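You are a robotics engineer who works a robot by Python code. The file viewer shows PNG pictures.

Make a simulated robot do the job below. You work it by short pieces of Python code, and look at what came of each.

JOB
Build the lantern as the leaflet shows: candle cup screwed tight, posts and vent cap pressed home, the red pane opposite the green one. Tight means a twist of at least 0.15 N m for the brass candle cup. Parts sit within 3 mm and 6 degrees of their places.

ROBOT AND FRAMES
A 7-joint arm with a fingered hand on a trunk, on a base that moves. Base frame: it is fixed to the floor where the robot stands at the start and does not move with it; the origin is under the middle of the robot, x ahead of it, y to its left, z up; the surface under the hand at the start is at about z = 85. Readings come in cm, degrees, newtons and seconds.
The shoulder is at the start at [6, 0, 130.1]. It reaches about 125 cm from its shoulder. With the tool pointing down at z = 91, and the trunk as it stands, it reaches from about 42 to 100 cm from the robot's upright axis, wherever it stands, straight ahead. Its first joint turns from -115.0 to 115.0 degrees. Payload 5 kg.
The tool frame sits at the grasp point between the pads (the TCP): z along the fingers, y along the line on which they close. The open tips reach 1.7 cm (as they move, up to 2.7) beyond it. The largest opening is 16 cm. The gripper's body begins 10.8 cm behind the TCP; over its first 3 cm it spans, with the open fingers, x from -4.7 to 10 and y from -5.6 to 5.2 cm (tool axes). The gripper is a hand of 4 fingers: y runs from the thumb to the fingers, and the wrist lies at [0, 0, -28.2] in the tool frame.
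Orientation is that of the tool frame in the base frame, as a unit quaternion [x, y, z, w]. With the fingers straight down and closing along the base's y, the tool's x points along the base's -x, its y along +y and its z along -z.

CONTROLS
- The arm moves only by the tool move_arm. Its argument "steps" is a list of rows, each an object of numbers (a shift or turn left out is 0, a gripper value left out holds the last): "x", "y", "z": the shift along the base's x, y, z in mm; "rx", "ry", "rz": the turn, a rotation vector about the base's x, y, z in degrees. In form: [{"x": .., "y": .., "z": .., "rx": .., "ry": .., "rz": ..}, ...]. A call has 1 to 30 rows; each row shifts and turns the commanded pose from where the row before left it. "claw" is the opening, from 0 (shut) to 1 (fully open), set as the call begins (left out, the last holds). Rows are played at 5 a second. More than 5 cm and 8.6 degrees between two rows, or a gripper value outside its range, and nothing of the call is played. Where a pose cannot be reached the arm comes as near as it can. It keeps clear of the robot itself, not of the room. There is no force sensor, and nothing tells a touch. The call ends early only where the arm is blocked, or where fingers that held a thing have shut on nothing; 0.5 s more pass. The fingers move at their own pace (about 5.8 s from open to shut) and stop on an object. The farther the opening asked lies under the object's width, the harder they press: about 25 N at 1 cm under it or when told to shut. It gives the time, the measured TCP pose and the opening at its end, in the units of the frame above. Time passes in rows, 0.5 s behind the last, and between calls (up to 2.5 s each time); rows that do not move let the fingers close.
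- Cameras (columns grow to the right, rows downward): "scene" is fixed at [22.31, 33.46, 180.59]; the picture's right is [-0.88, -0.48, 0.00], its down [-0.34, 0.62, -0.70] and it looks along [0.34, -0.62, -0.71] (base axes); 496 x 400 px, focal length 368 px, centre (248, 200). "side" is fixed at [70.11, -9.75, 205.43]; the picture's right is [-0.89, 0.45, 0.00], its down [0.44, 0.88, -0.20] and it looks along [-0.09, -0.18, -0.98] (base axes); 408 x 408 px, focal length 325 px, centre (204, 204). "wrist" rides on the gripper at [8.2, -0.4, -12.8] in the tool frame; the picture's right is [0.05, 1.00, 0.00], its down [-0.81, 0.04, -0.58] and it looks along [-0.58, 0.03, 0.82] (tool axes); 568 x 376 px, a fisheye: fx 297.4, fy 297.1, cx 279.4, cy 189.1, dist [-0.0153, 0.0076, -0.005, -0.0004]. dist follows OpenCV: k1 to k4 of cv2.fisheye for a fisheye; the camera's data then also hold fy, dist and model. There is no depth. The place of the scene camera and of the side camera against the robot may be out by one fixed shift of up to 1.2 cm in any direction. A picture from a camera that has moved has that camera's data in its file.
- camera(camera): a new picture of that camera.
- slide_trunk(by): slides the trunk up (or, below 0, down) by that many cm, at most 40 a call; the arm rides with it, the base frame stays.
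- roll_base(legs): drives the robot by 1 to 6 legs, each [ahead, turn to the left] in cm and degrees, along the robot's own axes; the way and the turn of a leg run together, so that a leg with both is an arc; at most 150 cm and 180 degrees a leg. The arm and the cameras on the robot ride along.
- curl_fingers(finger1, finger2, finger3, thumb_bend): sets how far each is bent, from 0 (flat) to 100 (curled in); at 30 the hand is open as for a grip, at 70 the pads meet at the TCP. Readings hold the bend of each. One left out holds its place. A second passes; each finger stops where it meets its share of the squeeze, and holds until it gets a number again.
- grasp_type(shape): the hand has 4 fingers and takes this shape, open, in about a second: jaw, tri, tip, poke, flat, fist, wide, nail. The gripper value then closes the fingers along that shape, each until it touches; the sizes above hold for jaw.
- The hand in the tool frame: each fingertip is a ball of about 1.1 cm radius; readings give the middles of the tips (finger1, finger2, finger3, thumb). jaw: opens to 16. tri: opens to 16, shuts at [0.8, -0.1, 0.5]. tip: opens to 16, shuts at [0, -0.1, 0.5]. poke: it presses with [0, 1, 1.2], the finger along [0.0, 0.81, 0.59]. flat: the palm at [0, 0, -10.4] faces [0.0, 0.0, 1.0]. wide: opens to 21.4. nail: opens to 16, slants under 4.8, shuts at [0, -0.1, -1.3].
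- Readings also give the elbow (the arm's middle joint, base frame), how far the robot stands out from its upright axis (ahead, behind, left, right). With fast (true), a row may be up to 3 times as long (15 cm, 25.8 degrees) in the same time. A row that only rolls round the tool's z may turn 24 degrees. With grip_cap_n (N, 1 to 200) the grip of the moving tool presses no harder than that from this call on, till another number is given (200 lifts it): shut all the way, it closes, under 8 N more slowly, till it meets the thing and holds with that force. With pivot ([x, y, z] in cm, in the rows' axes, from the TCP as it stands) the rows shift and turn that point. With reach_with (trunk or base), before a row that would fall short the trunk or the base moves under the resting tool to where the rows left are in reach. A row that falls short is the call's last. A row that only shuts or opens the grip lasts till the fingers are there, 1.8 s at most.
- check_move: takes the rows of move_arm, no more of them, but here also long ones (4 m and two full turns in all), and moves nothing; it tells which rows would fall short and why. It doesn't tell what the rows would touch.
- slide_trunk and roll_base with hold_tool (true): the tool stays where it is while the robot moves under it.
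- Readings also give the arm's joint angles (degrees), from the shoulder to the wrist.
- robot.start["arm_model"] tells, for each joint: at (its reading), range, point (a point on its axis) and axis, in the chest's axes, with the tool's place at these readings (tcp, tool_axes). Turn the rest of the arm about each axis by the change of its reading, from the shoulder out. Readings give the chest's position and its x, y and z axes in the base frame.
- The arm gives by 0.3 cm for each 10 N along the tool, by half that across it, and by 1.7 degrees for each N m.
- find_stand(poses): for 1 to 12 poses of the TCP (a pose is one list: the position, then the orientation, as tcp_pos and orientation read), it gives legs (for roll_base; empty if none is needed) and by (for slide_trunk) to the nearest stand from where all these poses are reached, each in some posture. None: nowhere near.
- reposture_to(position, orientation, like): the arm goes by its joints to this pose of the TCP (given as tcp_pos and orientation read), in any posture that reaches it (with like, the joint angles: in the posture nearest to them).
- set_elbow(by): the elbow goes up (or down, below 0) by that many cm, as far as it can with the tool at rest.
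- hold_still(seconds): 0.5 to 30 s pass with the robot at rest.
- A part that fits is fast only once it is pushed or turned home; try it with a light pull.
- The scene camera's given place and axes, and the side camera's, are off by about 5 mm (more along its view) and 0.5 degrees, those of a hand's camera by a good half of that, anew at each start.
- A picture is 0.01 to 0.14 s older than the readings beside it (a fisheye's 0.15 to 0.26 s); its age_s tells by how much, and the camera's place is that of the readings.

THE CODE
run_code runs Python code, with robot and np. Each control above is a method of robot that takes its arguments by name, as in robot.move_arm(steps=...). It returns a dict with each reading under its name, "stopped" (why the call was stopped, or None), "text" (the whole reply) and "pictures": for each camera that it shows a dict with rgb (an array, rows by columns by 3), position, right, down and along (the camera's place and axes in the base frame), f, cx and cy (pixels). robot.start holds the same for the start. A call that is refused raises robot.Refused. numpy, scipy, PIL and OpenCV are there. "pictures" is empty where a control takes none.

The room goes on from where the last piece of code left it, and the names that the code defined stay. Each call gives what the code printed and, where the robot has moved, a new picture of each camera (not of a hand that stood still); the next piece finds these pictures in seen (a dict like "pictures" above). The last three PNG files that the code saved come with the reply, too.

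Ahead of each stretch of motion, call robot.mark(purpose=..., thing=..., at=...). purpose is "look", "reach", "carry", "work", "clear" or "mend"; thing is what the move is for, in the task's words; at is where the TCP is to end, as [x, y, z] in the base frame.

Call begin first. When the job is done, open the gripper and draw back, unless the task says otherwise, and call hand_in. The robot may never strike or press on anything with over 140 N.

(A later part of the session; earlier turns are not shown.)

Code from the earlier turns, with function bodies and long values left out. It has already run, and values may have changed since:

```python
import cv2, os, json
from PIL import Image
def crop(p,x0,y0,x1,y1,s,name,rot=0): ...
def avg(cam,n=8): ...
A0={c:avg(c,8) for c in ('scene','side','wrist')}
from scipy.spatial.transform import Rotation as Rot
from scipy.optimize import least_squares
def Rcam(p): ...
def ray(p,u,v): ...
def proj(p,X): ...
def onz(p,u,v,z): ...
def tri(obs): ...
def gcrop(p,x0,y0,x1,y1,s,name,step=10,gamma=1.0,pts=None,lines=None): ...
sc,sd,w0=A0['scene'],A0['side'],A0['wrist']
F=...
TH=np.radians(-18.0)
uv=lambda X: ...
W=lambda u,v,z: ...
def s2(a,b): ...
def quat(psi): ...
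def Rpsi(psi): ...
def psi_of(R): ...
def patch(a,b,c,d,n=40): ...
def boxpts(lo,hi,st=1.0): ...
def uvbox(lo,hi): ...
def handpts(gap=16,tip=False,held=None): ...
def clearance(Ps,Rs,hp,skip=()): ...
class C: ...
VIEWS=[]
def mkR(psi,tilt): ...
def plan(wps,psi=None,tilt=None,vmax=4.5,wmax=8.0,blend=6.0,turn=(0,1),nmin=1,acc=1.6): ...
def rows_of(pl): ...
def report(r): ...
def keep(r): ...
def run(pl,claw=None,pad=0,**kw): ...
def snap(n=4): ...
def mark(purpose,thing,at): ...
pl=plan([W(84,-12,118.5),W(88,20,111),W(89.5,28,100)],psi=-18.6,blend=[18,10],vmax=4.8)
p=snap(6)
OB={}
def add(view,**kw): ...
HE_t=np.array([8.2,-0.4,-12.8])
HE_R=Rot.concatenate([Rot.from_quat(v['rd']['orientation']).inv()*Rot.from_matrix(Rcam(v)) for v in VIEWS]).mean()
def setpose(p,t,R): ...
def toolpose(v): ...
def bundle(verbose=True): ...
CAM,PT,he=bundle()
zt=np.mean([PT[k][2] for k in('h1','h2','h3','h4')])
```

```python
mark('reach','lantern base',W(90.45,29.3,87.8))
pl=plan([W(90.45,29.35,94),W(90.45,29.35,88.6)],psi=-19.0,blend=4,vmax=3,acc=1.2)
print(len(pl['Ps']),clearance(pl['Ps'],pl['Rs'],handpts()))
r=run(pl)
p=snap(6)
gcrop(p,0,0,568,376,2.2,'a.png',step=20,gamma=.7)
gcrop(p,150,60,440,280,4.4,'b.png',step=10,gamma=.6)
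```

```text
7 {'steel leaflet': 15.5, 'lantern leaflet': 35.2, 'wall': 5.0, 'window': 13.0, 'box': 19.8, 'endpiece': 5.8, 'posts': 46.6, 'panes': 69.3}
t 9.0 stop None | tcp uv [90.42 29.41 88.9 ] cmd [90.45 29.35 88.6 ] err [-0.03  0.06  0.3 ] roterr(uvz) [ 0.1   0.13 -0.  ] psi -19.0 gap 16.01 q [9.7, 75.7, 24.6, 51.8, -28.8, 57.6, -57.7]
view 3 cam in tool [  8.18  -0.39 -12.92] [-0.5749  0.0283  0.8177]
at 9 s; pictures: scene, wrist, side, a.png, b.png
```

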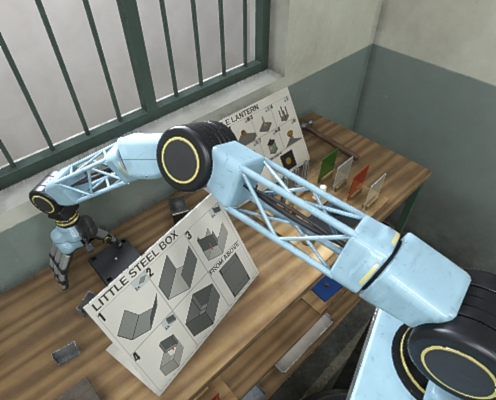

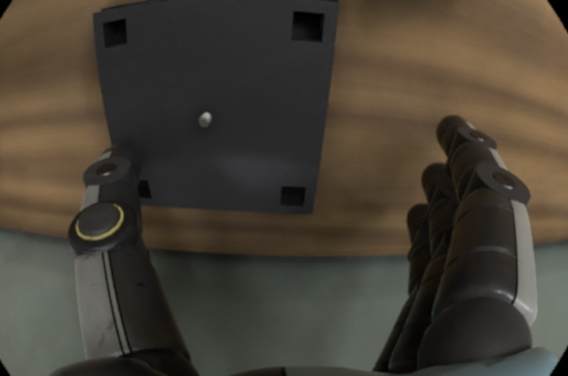

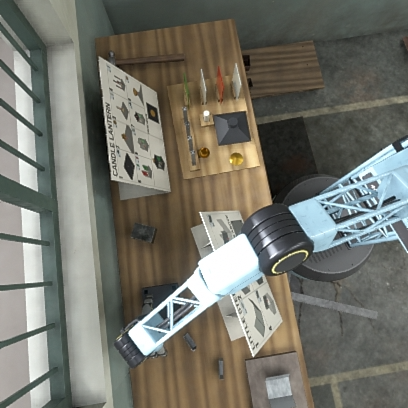

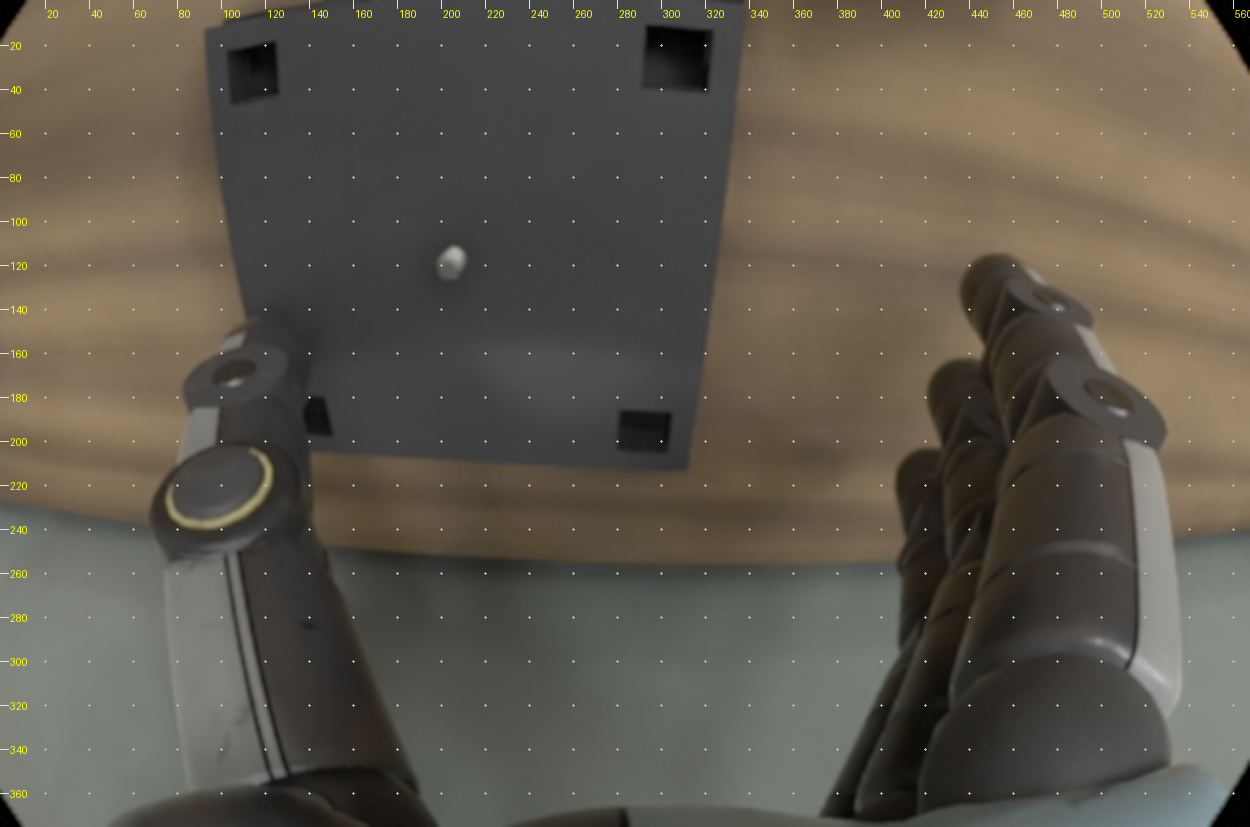

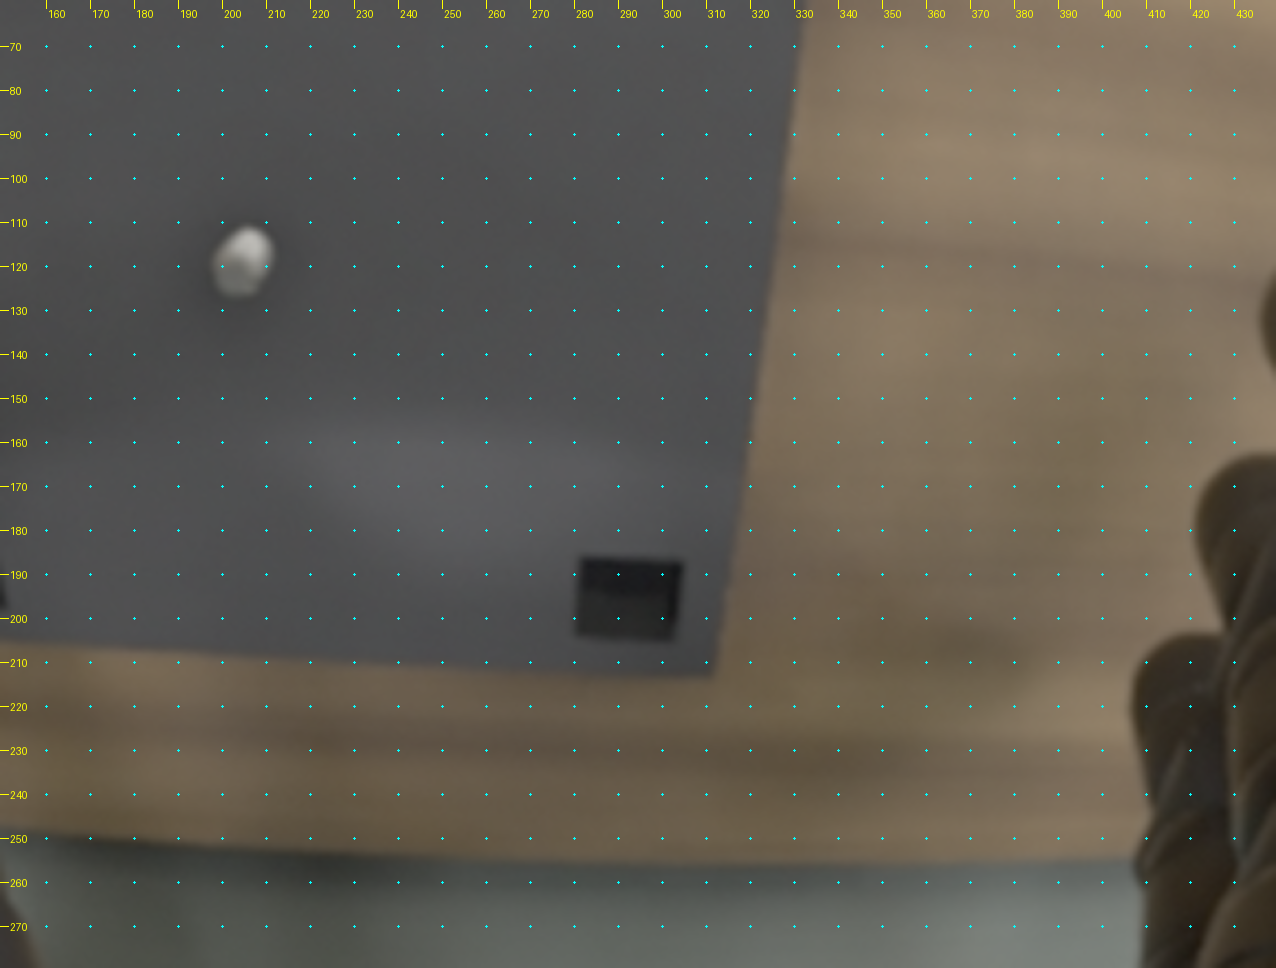

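```python
A1={c:avg(c,4) for c in ('scene','side','wrist')}
print(C.last['text'])
print(np.abs(A1['wrist']['rgbf']-VIEWS[3]['rgbf']).mean())
I1=gcrop(A0['scene'],40,170,220,330,3.5,None,step=20); I2=gcrop(A1['scene'],40,170,220,330,3.5,None,step=20)
Image.fromarray(np.hstack([I1,I2])).save('a.png')
I1=gcrop(A0['side'],100,40,290,380,3,None,step=20); I2=gcrop(A1['side'],100,40,290,380,3,None,step=20)
Image.fromarray(np.hstack([I1,I2])).save('b.png')
gcrop(VIEWS[3],85,0,345,225,5,'c.png',gamma=.6)
```

```text
clock: 9.0
tcp_pos: [95.08, 0.03, 88.9]
orientation: [0.165, 0.986, 0.001, -0.001]
finger_gap: 16.01
shape: jaw
bend: [30.0, 30.0, 30.0, 30.0]
fingertips: [[3.0, 9.06, 0.62], [-0.02, 9.01, 0.59], [-2.97, 8.95, 0.6], [-0.04, -9.21, 0.34]]
joint angles: [9.7, 75.7, 24.6, 51.8, -28.8, 57.6, -57.7]
elbow: [54.74, -6.67, 138.87]
joints allow a turn about the tool's z of: [260.0, -120.0]
trunk travel left (down, up): [-65.6, 33.4]
robot x, y, heading: [-0.14, -0.02, -0.2]
stands out: [102.4, 31.0, 35.0, 35.1]
chest position: [-0.02, -0.84, 130.1]
chest axes: [[1.0, 0.0, 0.0001], [0.0, 1.0, 0.0064], [-0.0001, -0.0064, 1.0]]
0.9521805961359171
at 9 s; pictures: a.png, b.png, c.png
```

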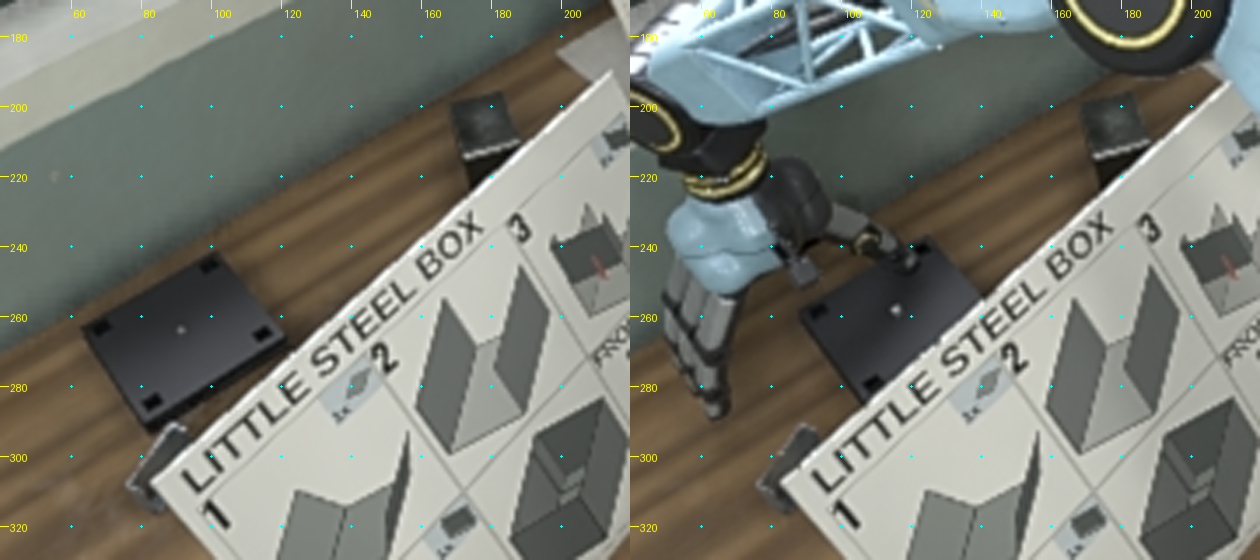

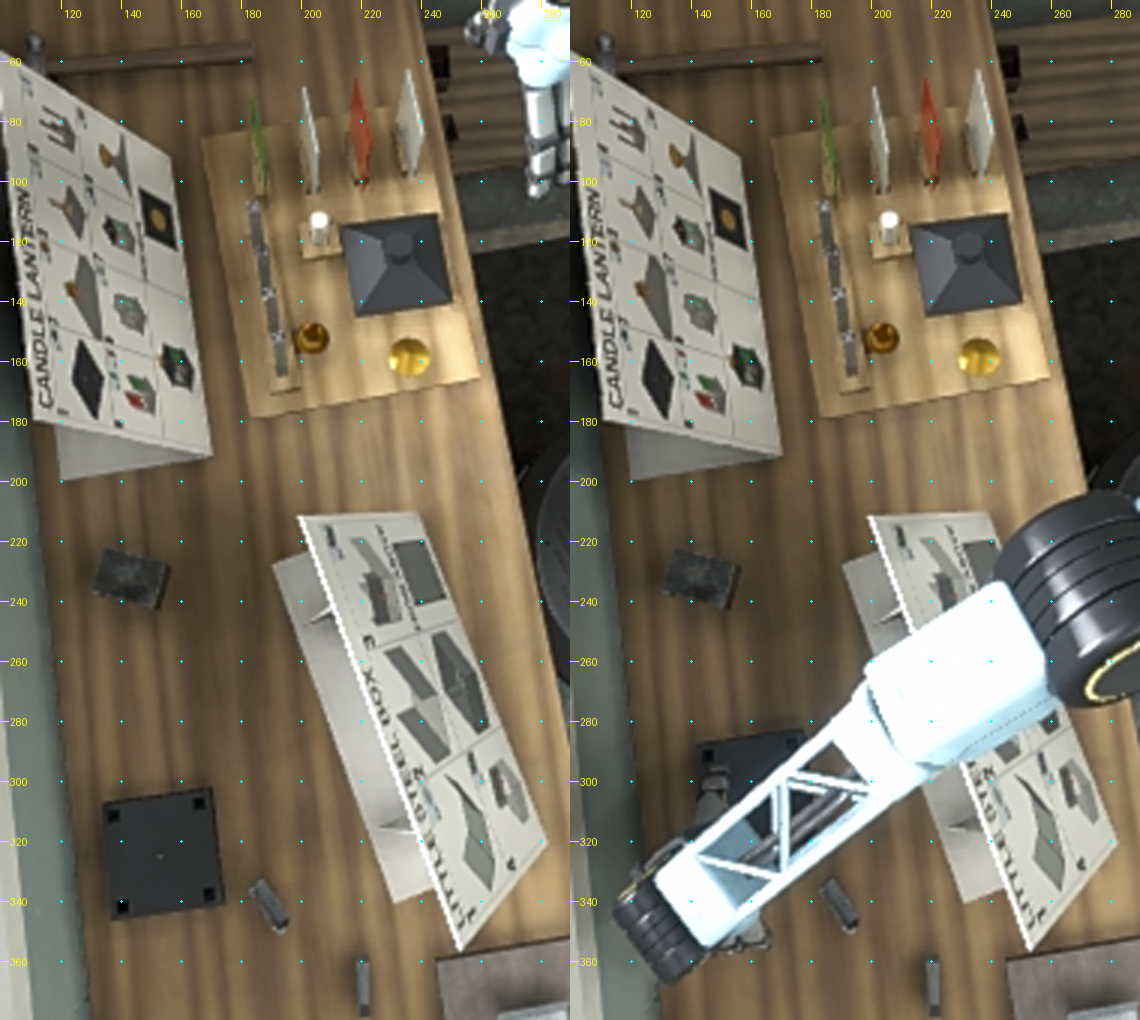

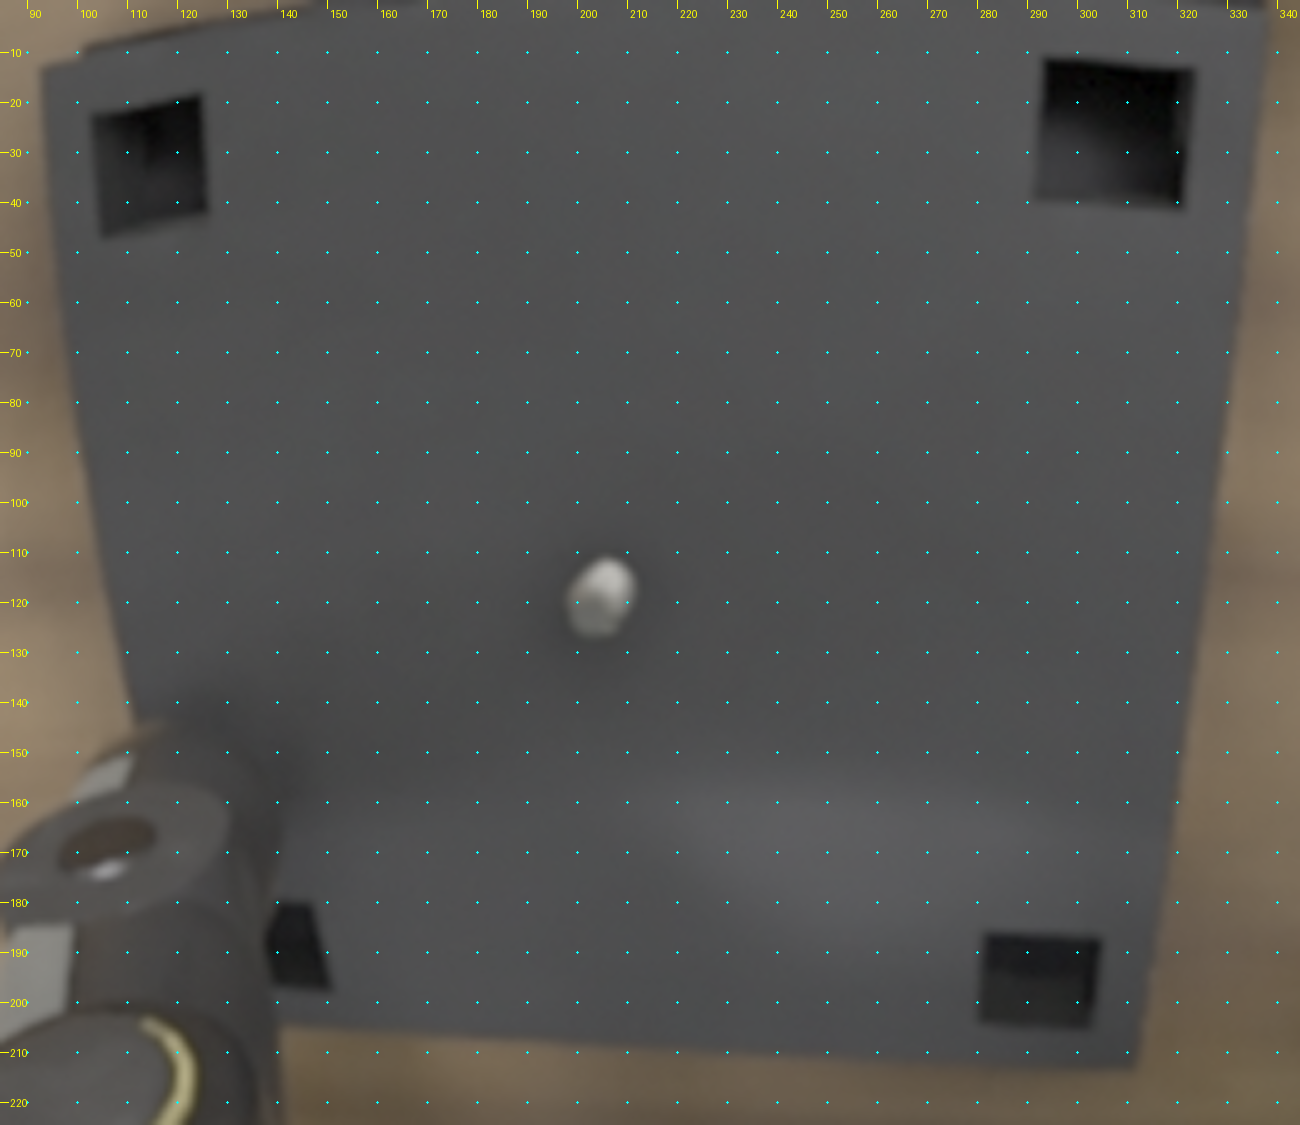

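```python
from scipy.ndimage import map_coordinates, gaussian_filter
def seg(a,b,n=8,m=.12):
    a=np.array(a,float);b=np.array(b,float);t=np.linspace(m,1-m,n)[:,None]; d=(b-a)/np.linalg.norm(b-a)
    return np.hstack([a+(b-a)*t,np.tile(d,(n,1))])
def square(c,h,z,n=6,m=.2):
    q=[(c[0]-h,c[1]-h,z),(c[0]+h,c[1]-h,z),(c[0]+h,c[1]+h,z),(c[0]-h,c[1]+h,z)]
    return np.vstack([seg(q[i],q[(i+1)%4],n,m) for i in range(4)])
def circle(c,r,a0=0,a1=360,n=24):
    a=np.radians(np.linspace(a0,a1,n,endpoint=(a1-a0<360)))
    return np.stack([c[0]+r*np.cos(a),c[1]+r*np.sin(a),c[2]+0*a,-np.sin(a),np.cos(a),0*a],1)
RUV=Rot.from_euler('z',TH)
def place(E,t,yaw,tilt=(0,0)):  # model in own frame -> base frame; t in (u,v,z), yaw and tilt against the bench
    R=RUV*Rot.from_rotvec(np.radians([*tilt,0]))*Rot.from_euler('z',yaw,degrees=True)
    return np.hstack([R.apply(E[:,:3])+W(*t),R.apply(E[:,3:])])
def findedges(p,E,rng,thr):
    q=proj(p,E[:,:3]); t=proj(p,E[:,:3]+.01*E[:,3:])-q; t/=np.linalg.norm(t,axis=1)[:,None]; n=np.stack([-t[:,1],t[:,0]],1)
    s=np.arange(-rng-1,rng+1.01,.1); xy=q[:,None]+s[None,:,None]*n[:,None]
    if 'spl' not in p:
        from scipy.ndimage import spline_filter
        p['spl']=[spline_filter(gaussian_filter(p['rgbf'][...,c],.5)) for c in range(3)]
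    pr=np.stack([sum(map_coordinates(p['spl'][c],[xy[...,1]+k*t[:,1:2],xy[...,0]+k*t[:,0:1]],order=3,prefilter=False,mode='nearest') for k in(-1,0,1))/3 for c in range(3)],-1)
    g=np.linalg.norm(pr[:,10:]-pr[:,:-10],axis=-1); ss=s[5:-5]; i=g.argmax(1); gm=g.max(1)
    ok=(gm>thr)&(np.abs(ss[i])<rng+.3)&(q[:,0]>3)&(q[:,1]>3)&(q[:,0]<p['rgb'].shape[1]-4)&(q[:,1]<p['rgb'].shape[0]-4)
    return q+ss[i][:,None]*n,n,ok,gm
def fit(cams,model,x0,sig,masks=None,rngs=(4,2.5,1.5,1.2),thr=5,verbose=True):
    # model(x,j) -> edge samples for view j
    x0=np.array(x0,float); x=x0.copy(); sig=np.array(sig,float)
    for rng in rngs:
        D=[]
        for j,p in enumerate(cams):
            e,n,ok,gm=findedges(p,model(x,j),rng,thr)
            if masks and masks[j] is not None:
                ee=np.clip(e.round().astype(int),0,[p['rgb'].shape[1]-1,p['rgb'].shape[0]-1]); ok&=~masks[j][ee[:,1],ee[:,0]]
            D.append((e,n,ok))
        def res(y):
            return np.concatenate([((proj(p,model(y,j)[:,:3])-D[j][0])*D[j][1]).sum(1)[D[j][2]]/.3 for j,p in enumerate(cams)]+[(y-x0)/sig])
        def loss(zz):
            r=np.stack([np.log1p(zz),1/(1+zz),-1/(1+zz)**2]); k=len(x0); r[0,-k:]=zz[-k:]; r[1,-k:]=1; r[2,-k:]=0; return r
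        s=least_squares(res,x,loss=loss,f_scale=2*max(1,rng/1.5),x_scale=np.minimum(sig,1)); x=s.x
    r=s.fun[:-len(x)]*.3; sdv=np.sqrt(np.diag(np.linalg.pinv(s.jac.T@s.jac)))
    if verbose: print('fit',x.round(3),'sd',sdv.round(3),'n',len(r),'med px',np.median(np.abs(r)).round(2))
    fit.D=D; return x
def polymask(*polys):
    m=np.zeros((376,568),np.uint8)
    for q in polys: cv2.fillPoly(m,[np.array(q,np.int32)],1)
    return m>0
def wcam(i):
    t,R=toolpose(VIEWS[i]); return setpose(VIEWS[i],t+R.apply(HE_t+he[:3]),R*Rot.from_rotvec(np.radians(he[3:]))*HE_R)
def baseE(a=5.0,h=.71,o=6.38,holes=((1,-1),(-1,-1),(-1,1),(1,1))):
    return np.vstack([square((0,0),o,0,30,.03)]+[square((a*i,a*j),h,0) for i,j in holes])
c2,c3=wcam(2),wcam(3)
for q in [(151,165),(1114,133),(1038,980),(607,585)]: print(uv(onz(c3,q[0]/5+84.5,q[1]/5-.5,87)))
m3=polymask([(60,140),(143,140),(143,376),(60,376)],[(0,0),(568,0),(568,8),(130,8),(100,16),(0,16)])
mod=lambda x,j:place(baseE(5,x[6],x[7]),x[:3],x[3],x[4:6])
x2=fit([c2],mod,[90.47,29.27,87,-1,0,0,.71,6.38],[2,2,2,5,2,2,.1,.2],masks=[polymask([(220,20),(375,20),(375,48),(220,38)])])
x3=fit([c3],mod,[87.8,23.3,87,-1,0,0,.71,6.38],[2,2,2,5,2,2,.1,.2],masks=[m3],rngs=(10,6,4,2.5,1.5,1.2))
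gcrop(c3,85,0,345,225,5,'c.png',gamma=.6,pts=mod(x3,0)[:,:3])
```

```text
[83.   20.23 87.  ]
[83.19 30.23 87.  ]
[93.2  30.04 87.  ]
[88.11 25.11 87.  ]
fit [90.546 29.242 87.034 -1.07   0.245  0.341  0.707  6.395] sd [0.007 0.005 0.02  0.038 0.154 0.125 0.003 0.006] n 164 med px 0.11
fit [88.146 23.6   87.843 -0.973  0.419  1.541  0.778  5.778] sd [0.067 0.07  0.077 0.058 0.154 0.877 0.072 0.072] n 55 med px 0.1
at 9 s; pictures: c.png
```

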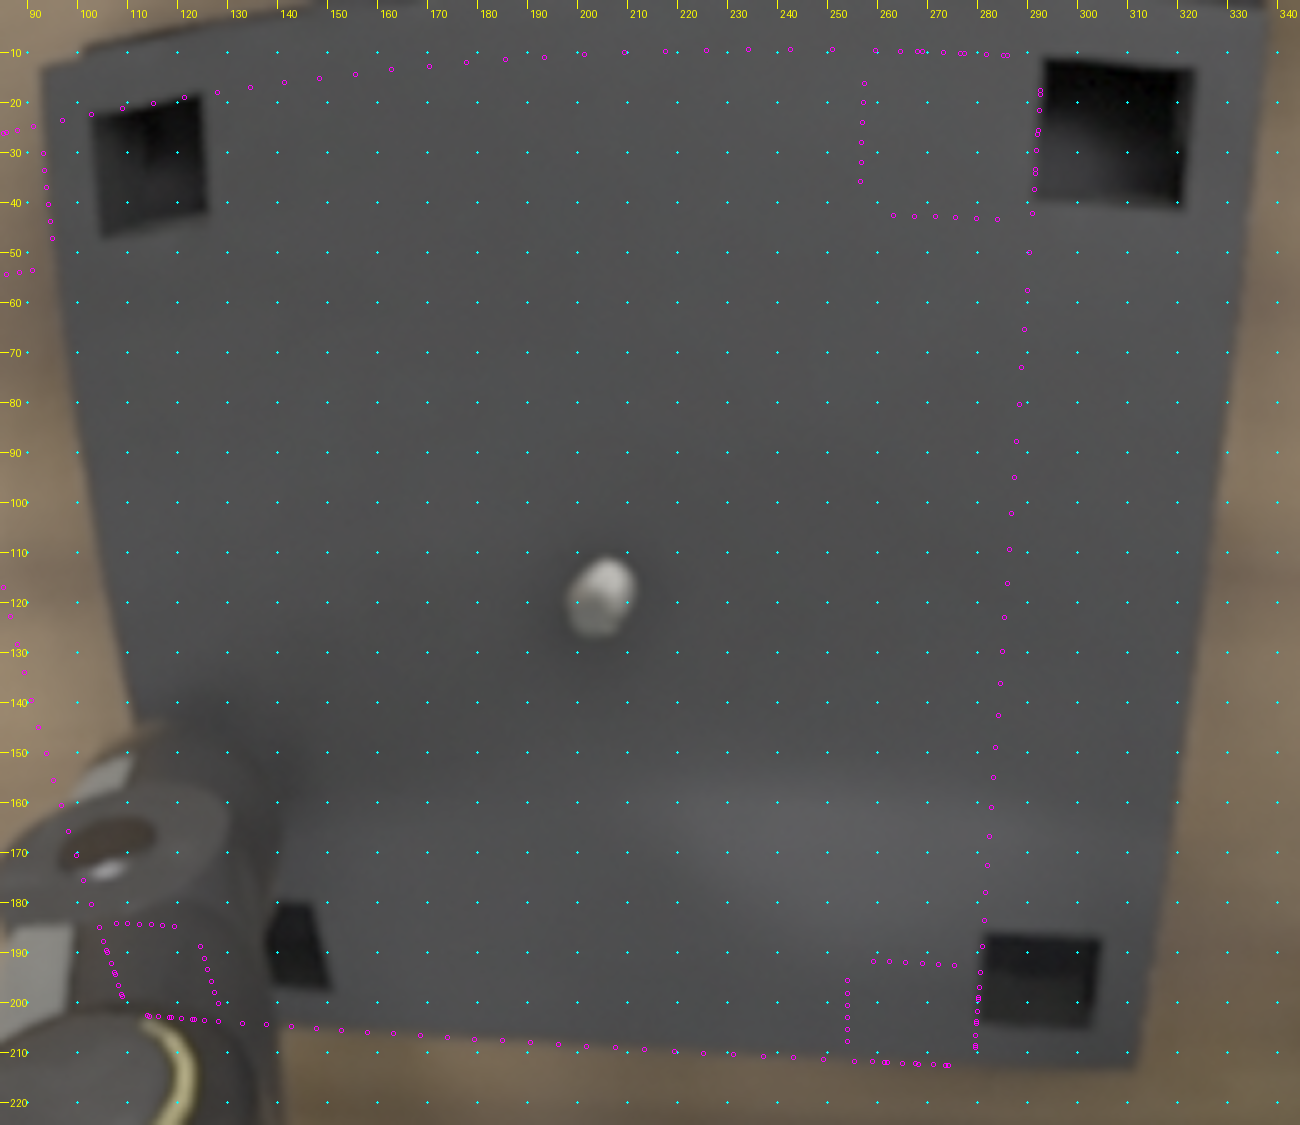

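```python
x3=fit([c3],mod,[88.1,25.13,87,-1,0,0,.71,6.39],[2,2,2,5,2,2,.1,.2],masks=[m3])
studE=lambda x,j:place(np.vstack([circle((0,0,0),x[2],100,200,10),circle((0,0,x[3]),x[2],-100,40,12)]),[x[0],x[1],x3[2]],0)
xs=fit([c3],studE,[x3[0],x3[1],.35,.6],[.02,.02,.2,.5])
print('wall',[uv(onz(c3,*q,85.5)) for q in [(180,250.5),(300,256.3),(400,255)]])
gcrop(c3,85,0,345,225,5,'c.png',gamma=.6,pts=np.vstack([mod(x3,0),studE(xs,0)])[:,:3])
t,R=toolpose(VIEWS[3]); tips=t+R.apply(np.array(C.last['fingertips']))
def ball(p,c,r,n=36):
    d=c-p['position']; D=np.linalg.norm(d); d/=D; a=np.cross(d,p['down']); a/=np.linalg.norm(a); b=np.cross(d,a)
    an=np.linspace(0,2*np.pi,n,endpoint=False)[:,None]; rr=r*np.sqrt(1-(r/D)**2)
    return np.hstack([c-d*r*r/D+rr*(np.cos(an)*a+np.sin(an)*b),-np.sin(an)*a+np.cos(an)*b])
t,R=toolpose(VIEWS[2]); tips=t+R.apply(np.array(C.last['fingertips']))
gcrop(c2,60,100,520,260,3,'a.png',gamma=.6,pts=np.vstack([ball(c2,q,1.1) for q in tips])[:,:3])
```

```text
fit [88.115 25.141 87.047 -1.014  0.233  0.15   0.723  6.388] sd [0.004 0.003 0.007 0.026 0.08  0.058 0.002 0.004] n 151 med px 0.1
fit [88.116 25.14   0.276  0.671] sd [0.014 0.01  0.014 0.062] n 22 med px 0.19
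wall [array([100.39,  21.18,  85.5 ]), array([100.44,  31.2 ,  85.5 ]), array([100.43,  40.02,  85.5 ])]
at 9 s; pictures: c.png, a.png
```

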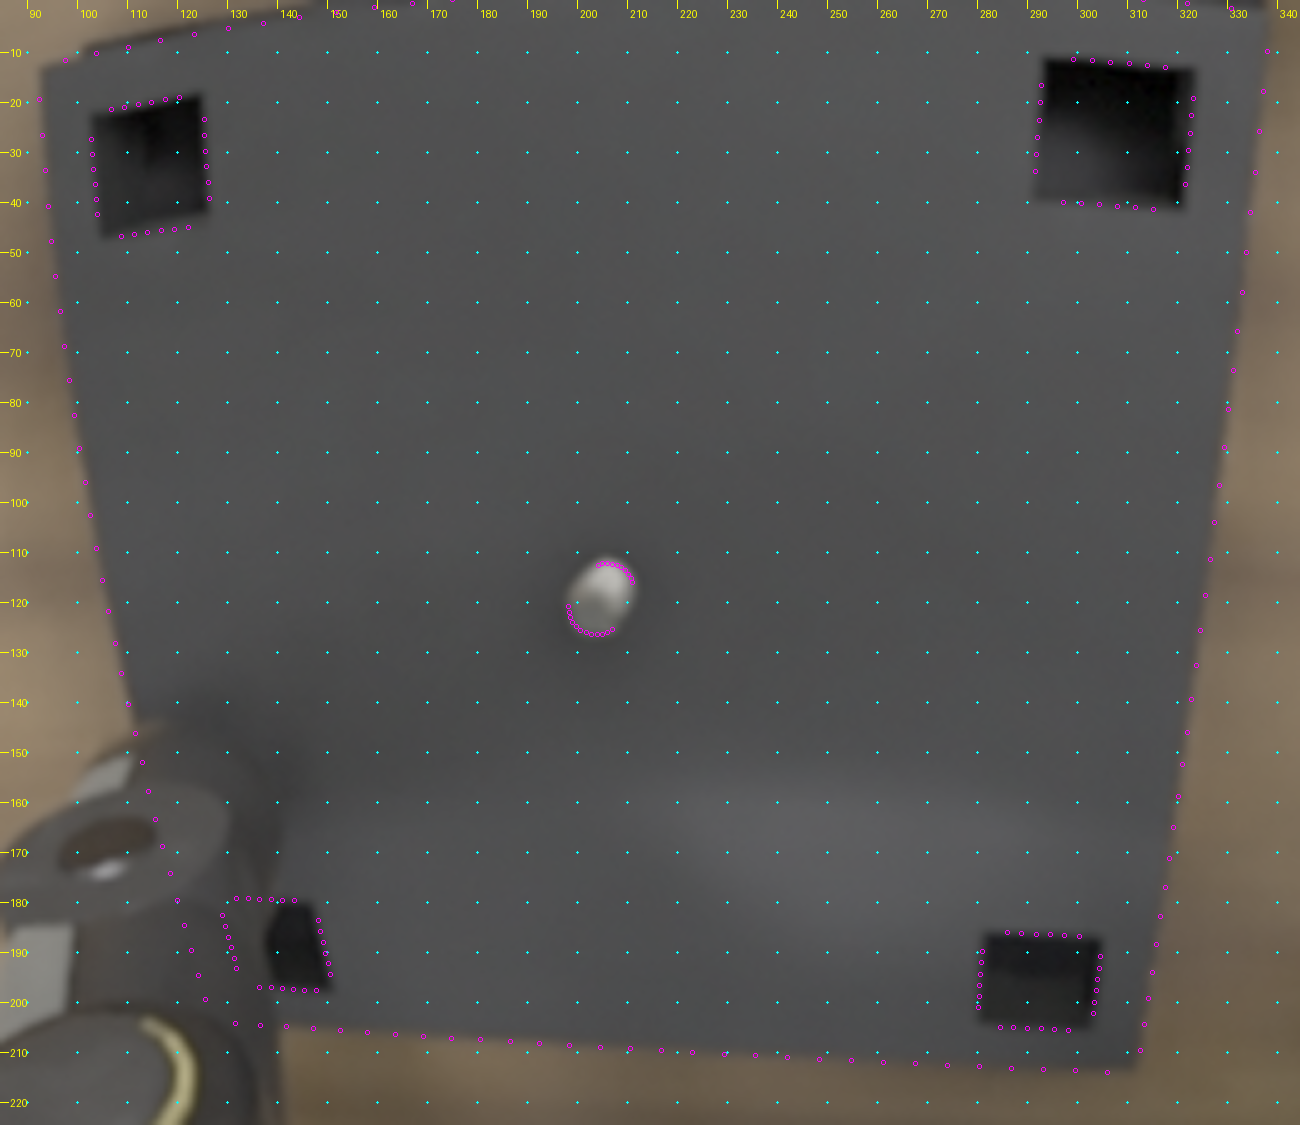

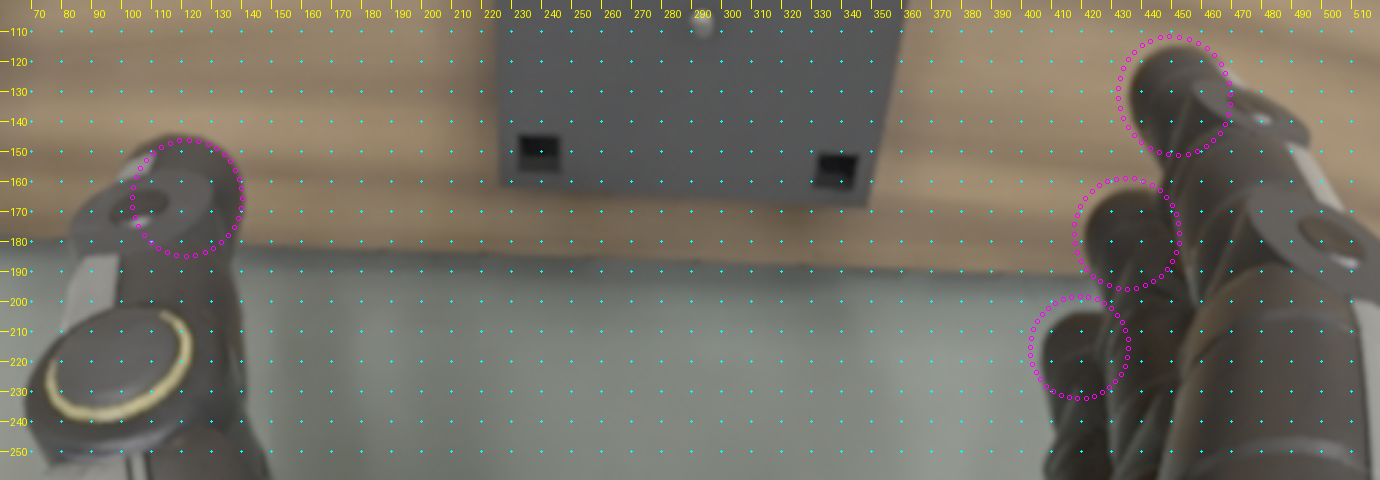

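```python
mark('reach','lantern base',W(88.1,25.2,87.9))
pl=plan([W(89.3,27.3,89.2),W(88.1,25.2,89.2),W(88.1,25.2,87.65)],blend=[2,1.2],vmax=2,acc=1.2)
r=run(pl)
def grip(gap_cm,cap=None,n=1):
    kw={} if cap is None else dict(grip_cap_n=cap)
    r=robot.move_arm(steps=[{'x':0}]*n,claw=gap_cm/16,**kw); keep(r); report(r); print('bend',r['bend'],'tips',r['fingertips']); return r
p=snap(4); c=wcam(len(VIEWS)-1)
m4=polymask([(60,140),(143,140),(143,376),(60,376)],[(430,110),(568,110),(568,376),(400,376),(400,200)])
x4=fit([c],mod,x3,[2,2,2,5,2,2,.02,.02],masks=[m4])
if np.linalg.norm(x4[:2]-x3[:2])<.4 and fit.D[0][2].sum()>120:
    r=grip(11.6,n=1)
    p=snap(4); x5=fit([wcam(len(VIEWS)-1)],mod,x4,[2,2,2,5,2,2,.02,.02])
```

```text
t 10.5 stop None | tcp uv [87.9  25.35 88.07] cmd [88.1  25.2  87.65] err [-0.2   0.15  0.42] roterr(uvz) [-0.23 -0.03 -0.  ] psi -19.0 gap 16.01 q [13.5, 72.1, 24.6, 62.1, -31.0, 51.9, -56.2]
view 4 cam in tool [  8.1   -0.3  -12.92] [-0.5754  0.0305  0.8173]
fit [88.114 25.102 87.09  -1.051  0.23   0.133  0.723  6.388] sd [2.    0.081 0.075 0.06  1.997 0.164 0.02  0.02 ] n 16 med px 0.07
at 10 s; pictures: scene, wrist, side
```

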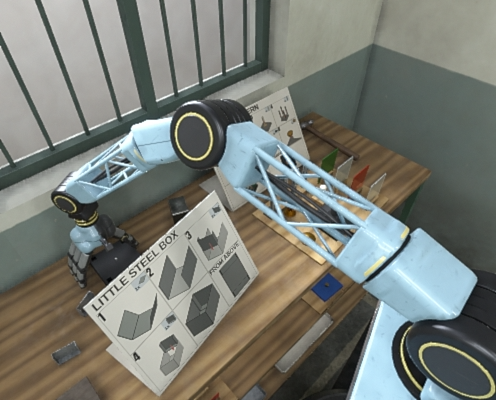

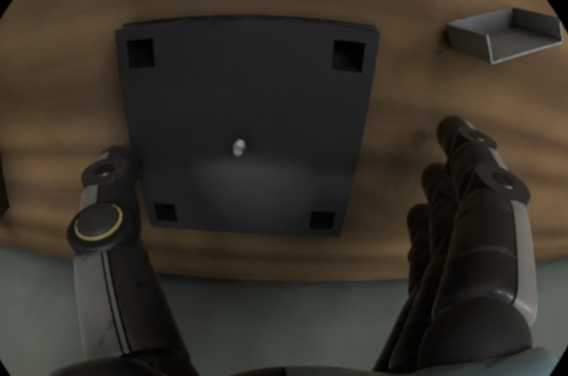

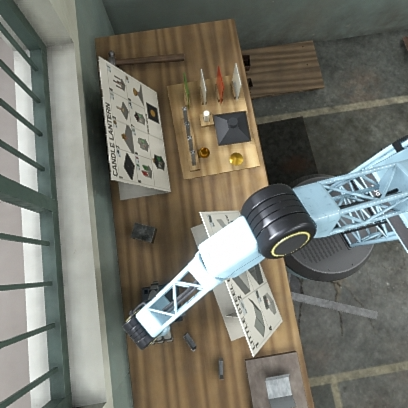

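```python
print(C.last['text'])
c=wcam(4)
g=np.array([uv(onz(c,*q,87.04)) for q in [(141,52),(348,56),(165,212),(322,220)]]); print(g)
x4=fit([c],mod,[*g.mean(0),-1,0,0,.72,6.39],[2,2,2,5,2,2,.02,.02],masks=[m4],thr=3)
A2={k:avg(k,4) for k in ('scene','side')}
for A in (A1,A2):
    im=A['scene']['rgbf'][252:265,109:123].sum(-1); w=np.clip(im-im.max()*.6,0,None); yy,xx=np.mgrid[252:265,109:123]
    q=((w*xx).sum()/w.sum(),(w*yy).sum()/w.sum()); print(q,uv(onz(CAM['sc'],*q,87.3)))
print([v['age_s'] for v in VIEWS])
gcrop(c,60,0,420,260,3.6,'c.png',gamma=.5,pts=mod(x4,0)[:,:3])
```

```text
clock: 10.5
tcp_pos: [91.43, -3.05, 88.07]
orientation: [0.165, 0.986, -0.002, 0.0]
finger_gap: 16.01
shape: jaw
bend: [30.0, 30.0, 30.0, 30.0]
fingertips: [[3.0, 9.06, 0.62], [-0.02, 9.01, 0.59], [-2.97, 8.95, 0.6], [0.03, -9.43, 0.39]]
joint angles: [13.5, 72.1, 24.6, 62.1, -31.0, 51.9, -56.2]
elbow: [53.86, -9.52, 141.45]
joints allow a turn about the tool's z of: [270.0, -130.0]
trunk travel left (down, up): [-65.6, 33.4]
robot x, y, heading: [-0.14, -0.02, -0.2]
stands out: [98.8, 31.0, 35.0, 35.1]
chest position: [-0.04, -0.76, 130.13]
chest axes: [[1.0, 0.0, 0.0003], [0.0, 1.0, 0.0061], [-0.0003, -0.0061, 1.0]]
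[[81.7  18.15 87.04]
 [81.94 28.14 87.04]
 [91.76 17.91 87.04]
 [91.93 27.96 87.04]]
fit [86.833 23.025 87.087 -1.036  0.032  0.3    0.724  6.39 ] sd [0.003 0.003 0.006 0.022 0.061 0.041 0.002 0.003] n 199 med px 0.13
(np.float64(115.50432790224032), np.float64(257.9478105906314)) [87.17 22.93 87.3 ]
(np.float64(115.44343267108168), np.float64(258.0)) [87.16 22.95 87.3 ]
[0.199, 0.192, 0.209, 0.221, 0.201]
at 10 s; pictures: c.png
```

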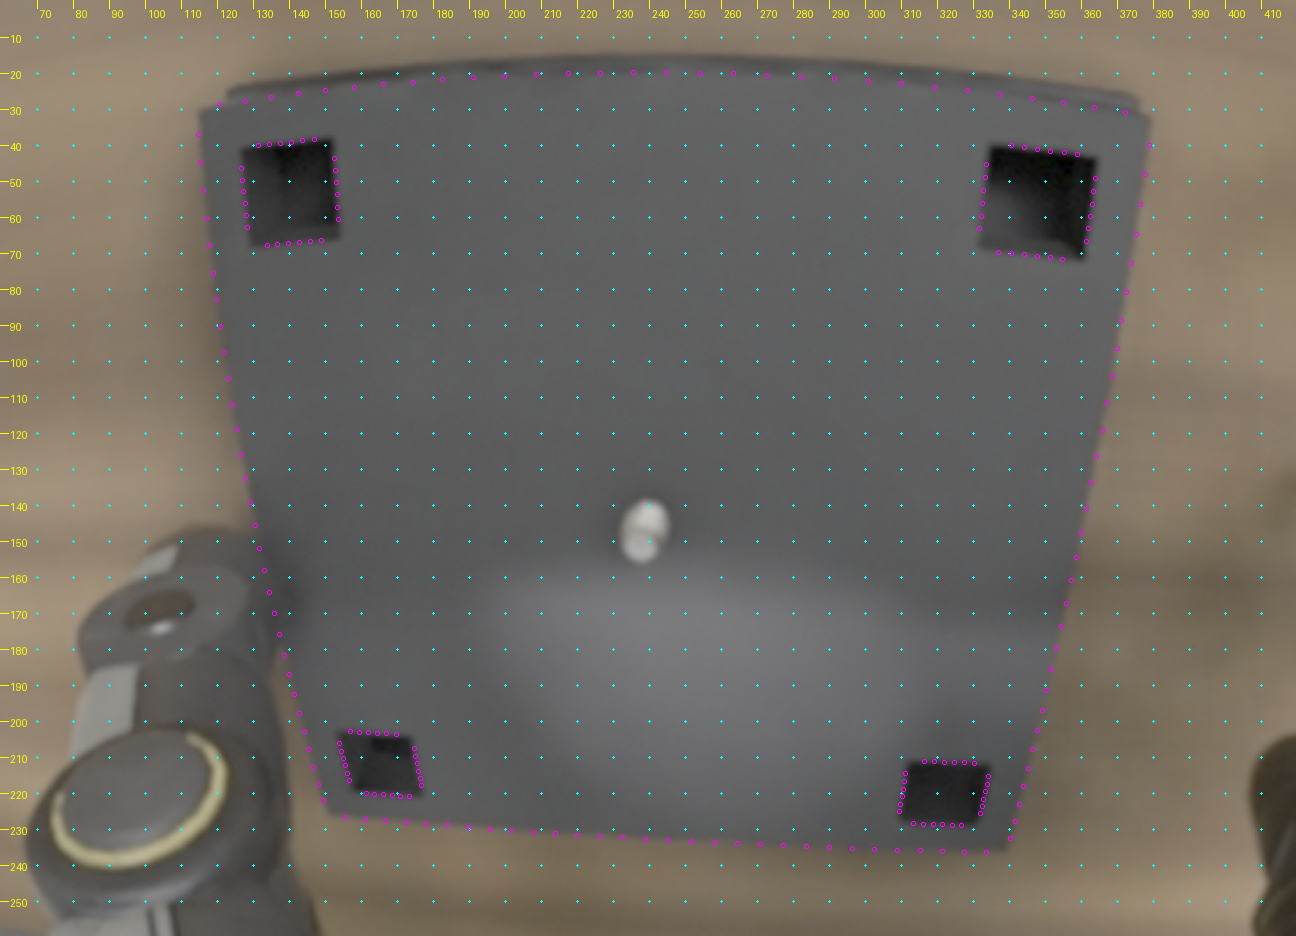

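```python
mark('reach','lantern base',W(86.85,23.0,87.9))
pl=plan([W(86.9,22.95,87.65)],vmax=2,acc=1.6)
r=run(pl,claw=11.9/16,pad=4); print(r['bend'],r['fingertips'])
p=snap(4); x5=fit([wcam(len(VIEWS)-1)],mod,x4,[2,2,2,5,2,2,.02,.02],thr=3)
if np.linalg.norm(x5[:2]-x4[:2])<.5 and fit.D[0][2].sum()>120:
    mark('carry','lantern base',W(84.4,18.5,87.9))
    r=run(plan([W(84.4,18.5,87.65)],psi=-18,vmax=1.5,acc=.8),pad=1); print(r['bend'],r['fingertips'])
    p=snap(4); x6=fit([wcam(len(VIEWS)-1)],mod,x5+np.array([-2.5,-4.45,0,1,0,0,0,0]),[2,2,2,5,2,2,.02,.02],thr=3,rngs=(7,4,2.5,1.5,1.2))
```

```text
t 12.4 stop None | tcp uv [86.89 23.2  87.67] cmd [86.9  22.95 87.65] err [-0.01  0.25  0.02] roterr(uvz) [ 0.1   0.13 -0.  ] psi -19.0 gap 12.32 q [15.5, 70.5, 24.4, 66.3, -31.1, 49.4, -56.6]
[40.0, 40.0, 40.0, 39.0] [[3.08, 7.1, 0.64], [0.04, 7.13, 0.62], [-2.96, 7.03, 0.63], [-0.03, -7.53, 0.36]]
view 5 cam in tool [  8.19  -0.57 -12.9 ] [-0.5773  0.0316  0.816 ]
fit [86.827 22.961 87.005 -1.004  0.045  0.358  0.722  6.386] sd [0.003 0.003 0.006 0.023 0.06  0.039 0.002 0.003] n 199 med px 0.11
t 14.3 stop None | tcp uv [84.63 19.1  88.23] cmd [84.4  18.5  87.65] err [0.23 0.6  0.58] roterr(uvz) [ 1.28 -0.03 -0.3 ] psi -18.0 gap 12.12 q [19.7, 67.0, 24.4, 74.5, -31.4, 44.7, -58.0]
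[40.0, 40.0, 39.0, 39.0] [[3.02, 6.99, 0.59], [0.04, 7.13, 0.62], [-2.97, 7.18, 0.61], [-0.06, -7.3, 0.38]]
view 6 cam in tool [  8.25  -0.45 -12.81] [-0.5773  0.0307  0.8159]
fit [84.574 18.013 86.759  2.082  9.643 -0.626  0.662  6.388] sd [0.013 0.038 0.043 0.07  0.868 0.168 0.019 0.02 ] n 30 med px 0.2
at 14 s; pictures: scene, wrist, side
```

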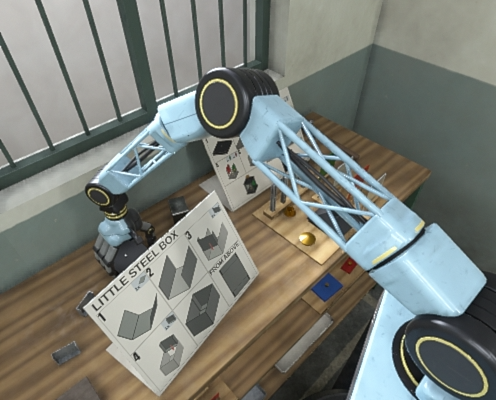

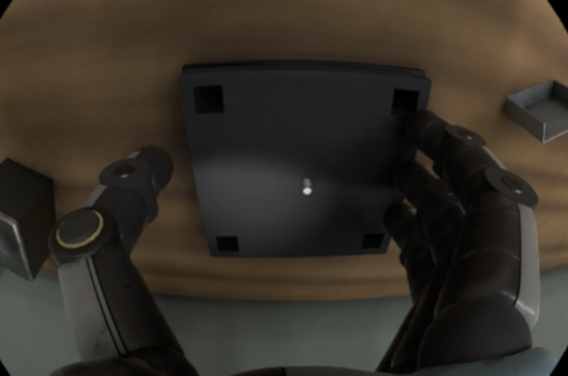

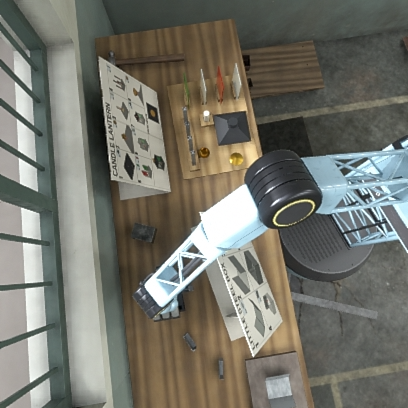

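```python
c=wcam(6)
g=np.array([uv(onz(c,*q,87.04)) for q in [(209,99),(405,101),(227,244),(372,241)]]); print(g)
yaw=np.degrees(np.arctan2(g[2,1]-g[0,1],g[2,0]-g[0,0]))
x6=fit([c],mod,[*g.mean(0),yaw,0,0,.72,6.39],[2,2,2,5,2,2,.02,.02],thr=3)
gcrop(c,60,20,540,300,2.7,'c.png',gamma=.5,pts=mod(x6,0)[:,:3],step=20)
gcrop(wcam(5),60,20,540,300,2.7,'b.png',gamma=.5,step=20)
print(C.last['text'])
```

```text
[[81.07 15.2  87.04]
 [80.55 25.22 87.04]
 [91.1  15.6  87.04]
 [90.65 25.64 87.04]]
fit [85.82  20.4   87.103  2.623  0.182  0.39   0.72   6.385] sd [0.005 0.003 0.007 0.026 0.061 0.042 0.002 0.004] n 194 med px 0.19
clock: 14.3
tcp_pos: [86.39, -7.99, 88.23]
orientation: [0.159, 0.987, 0.011, 0.002]
finger_gap: 12.12
shape: jaw
bend: [40.0, 40.0, 39.0, 39.0]
fingertips: [[3.02, 6.99, 0.59], [0.04, 7.13, 0.62], [-2.97, 7.18, 0.61], [-0.06, -7.3, 0.38]]
joint angles: [19.7, 67.0, 24.4, 74.5, -31.4, 44.7, -58.0]
elbow: [51.46, -14.13, 146.05]
joints allow a turn about the tool's z of: [280.0, -130.0]
trunk travel left (down, up): [-65.6, 33.4]
robot x, y, heading: [-0.14, -0.02, -0.2]
stands out: [93.3, 31.0, 35.0, 35.1]
chest position: [-0.06, -0.76, 130.13]
chest axes: [[1.0, 0.0001, 0.0004], [-0.0001, 1.0, 0.0061], [-0.0004, -0.0061, 1.0]]
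at 14 s; pictures: c.png, b.png
```

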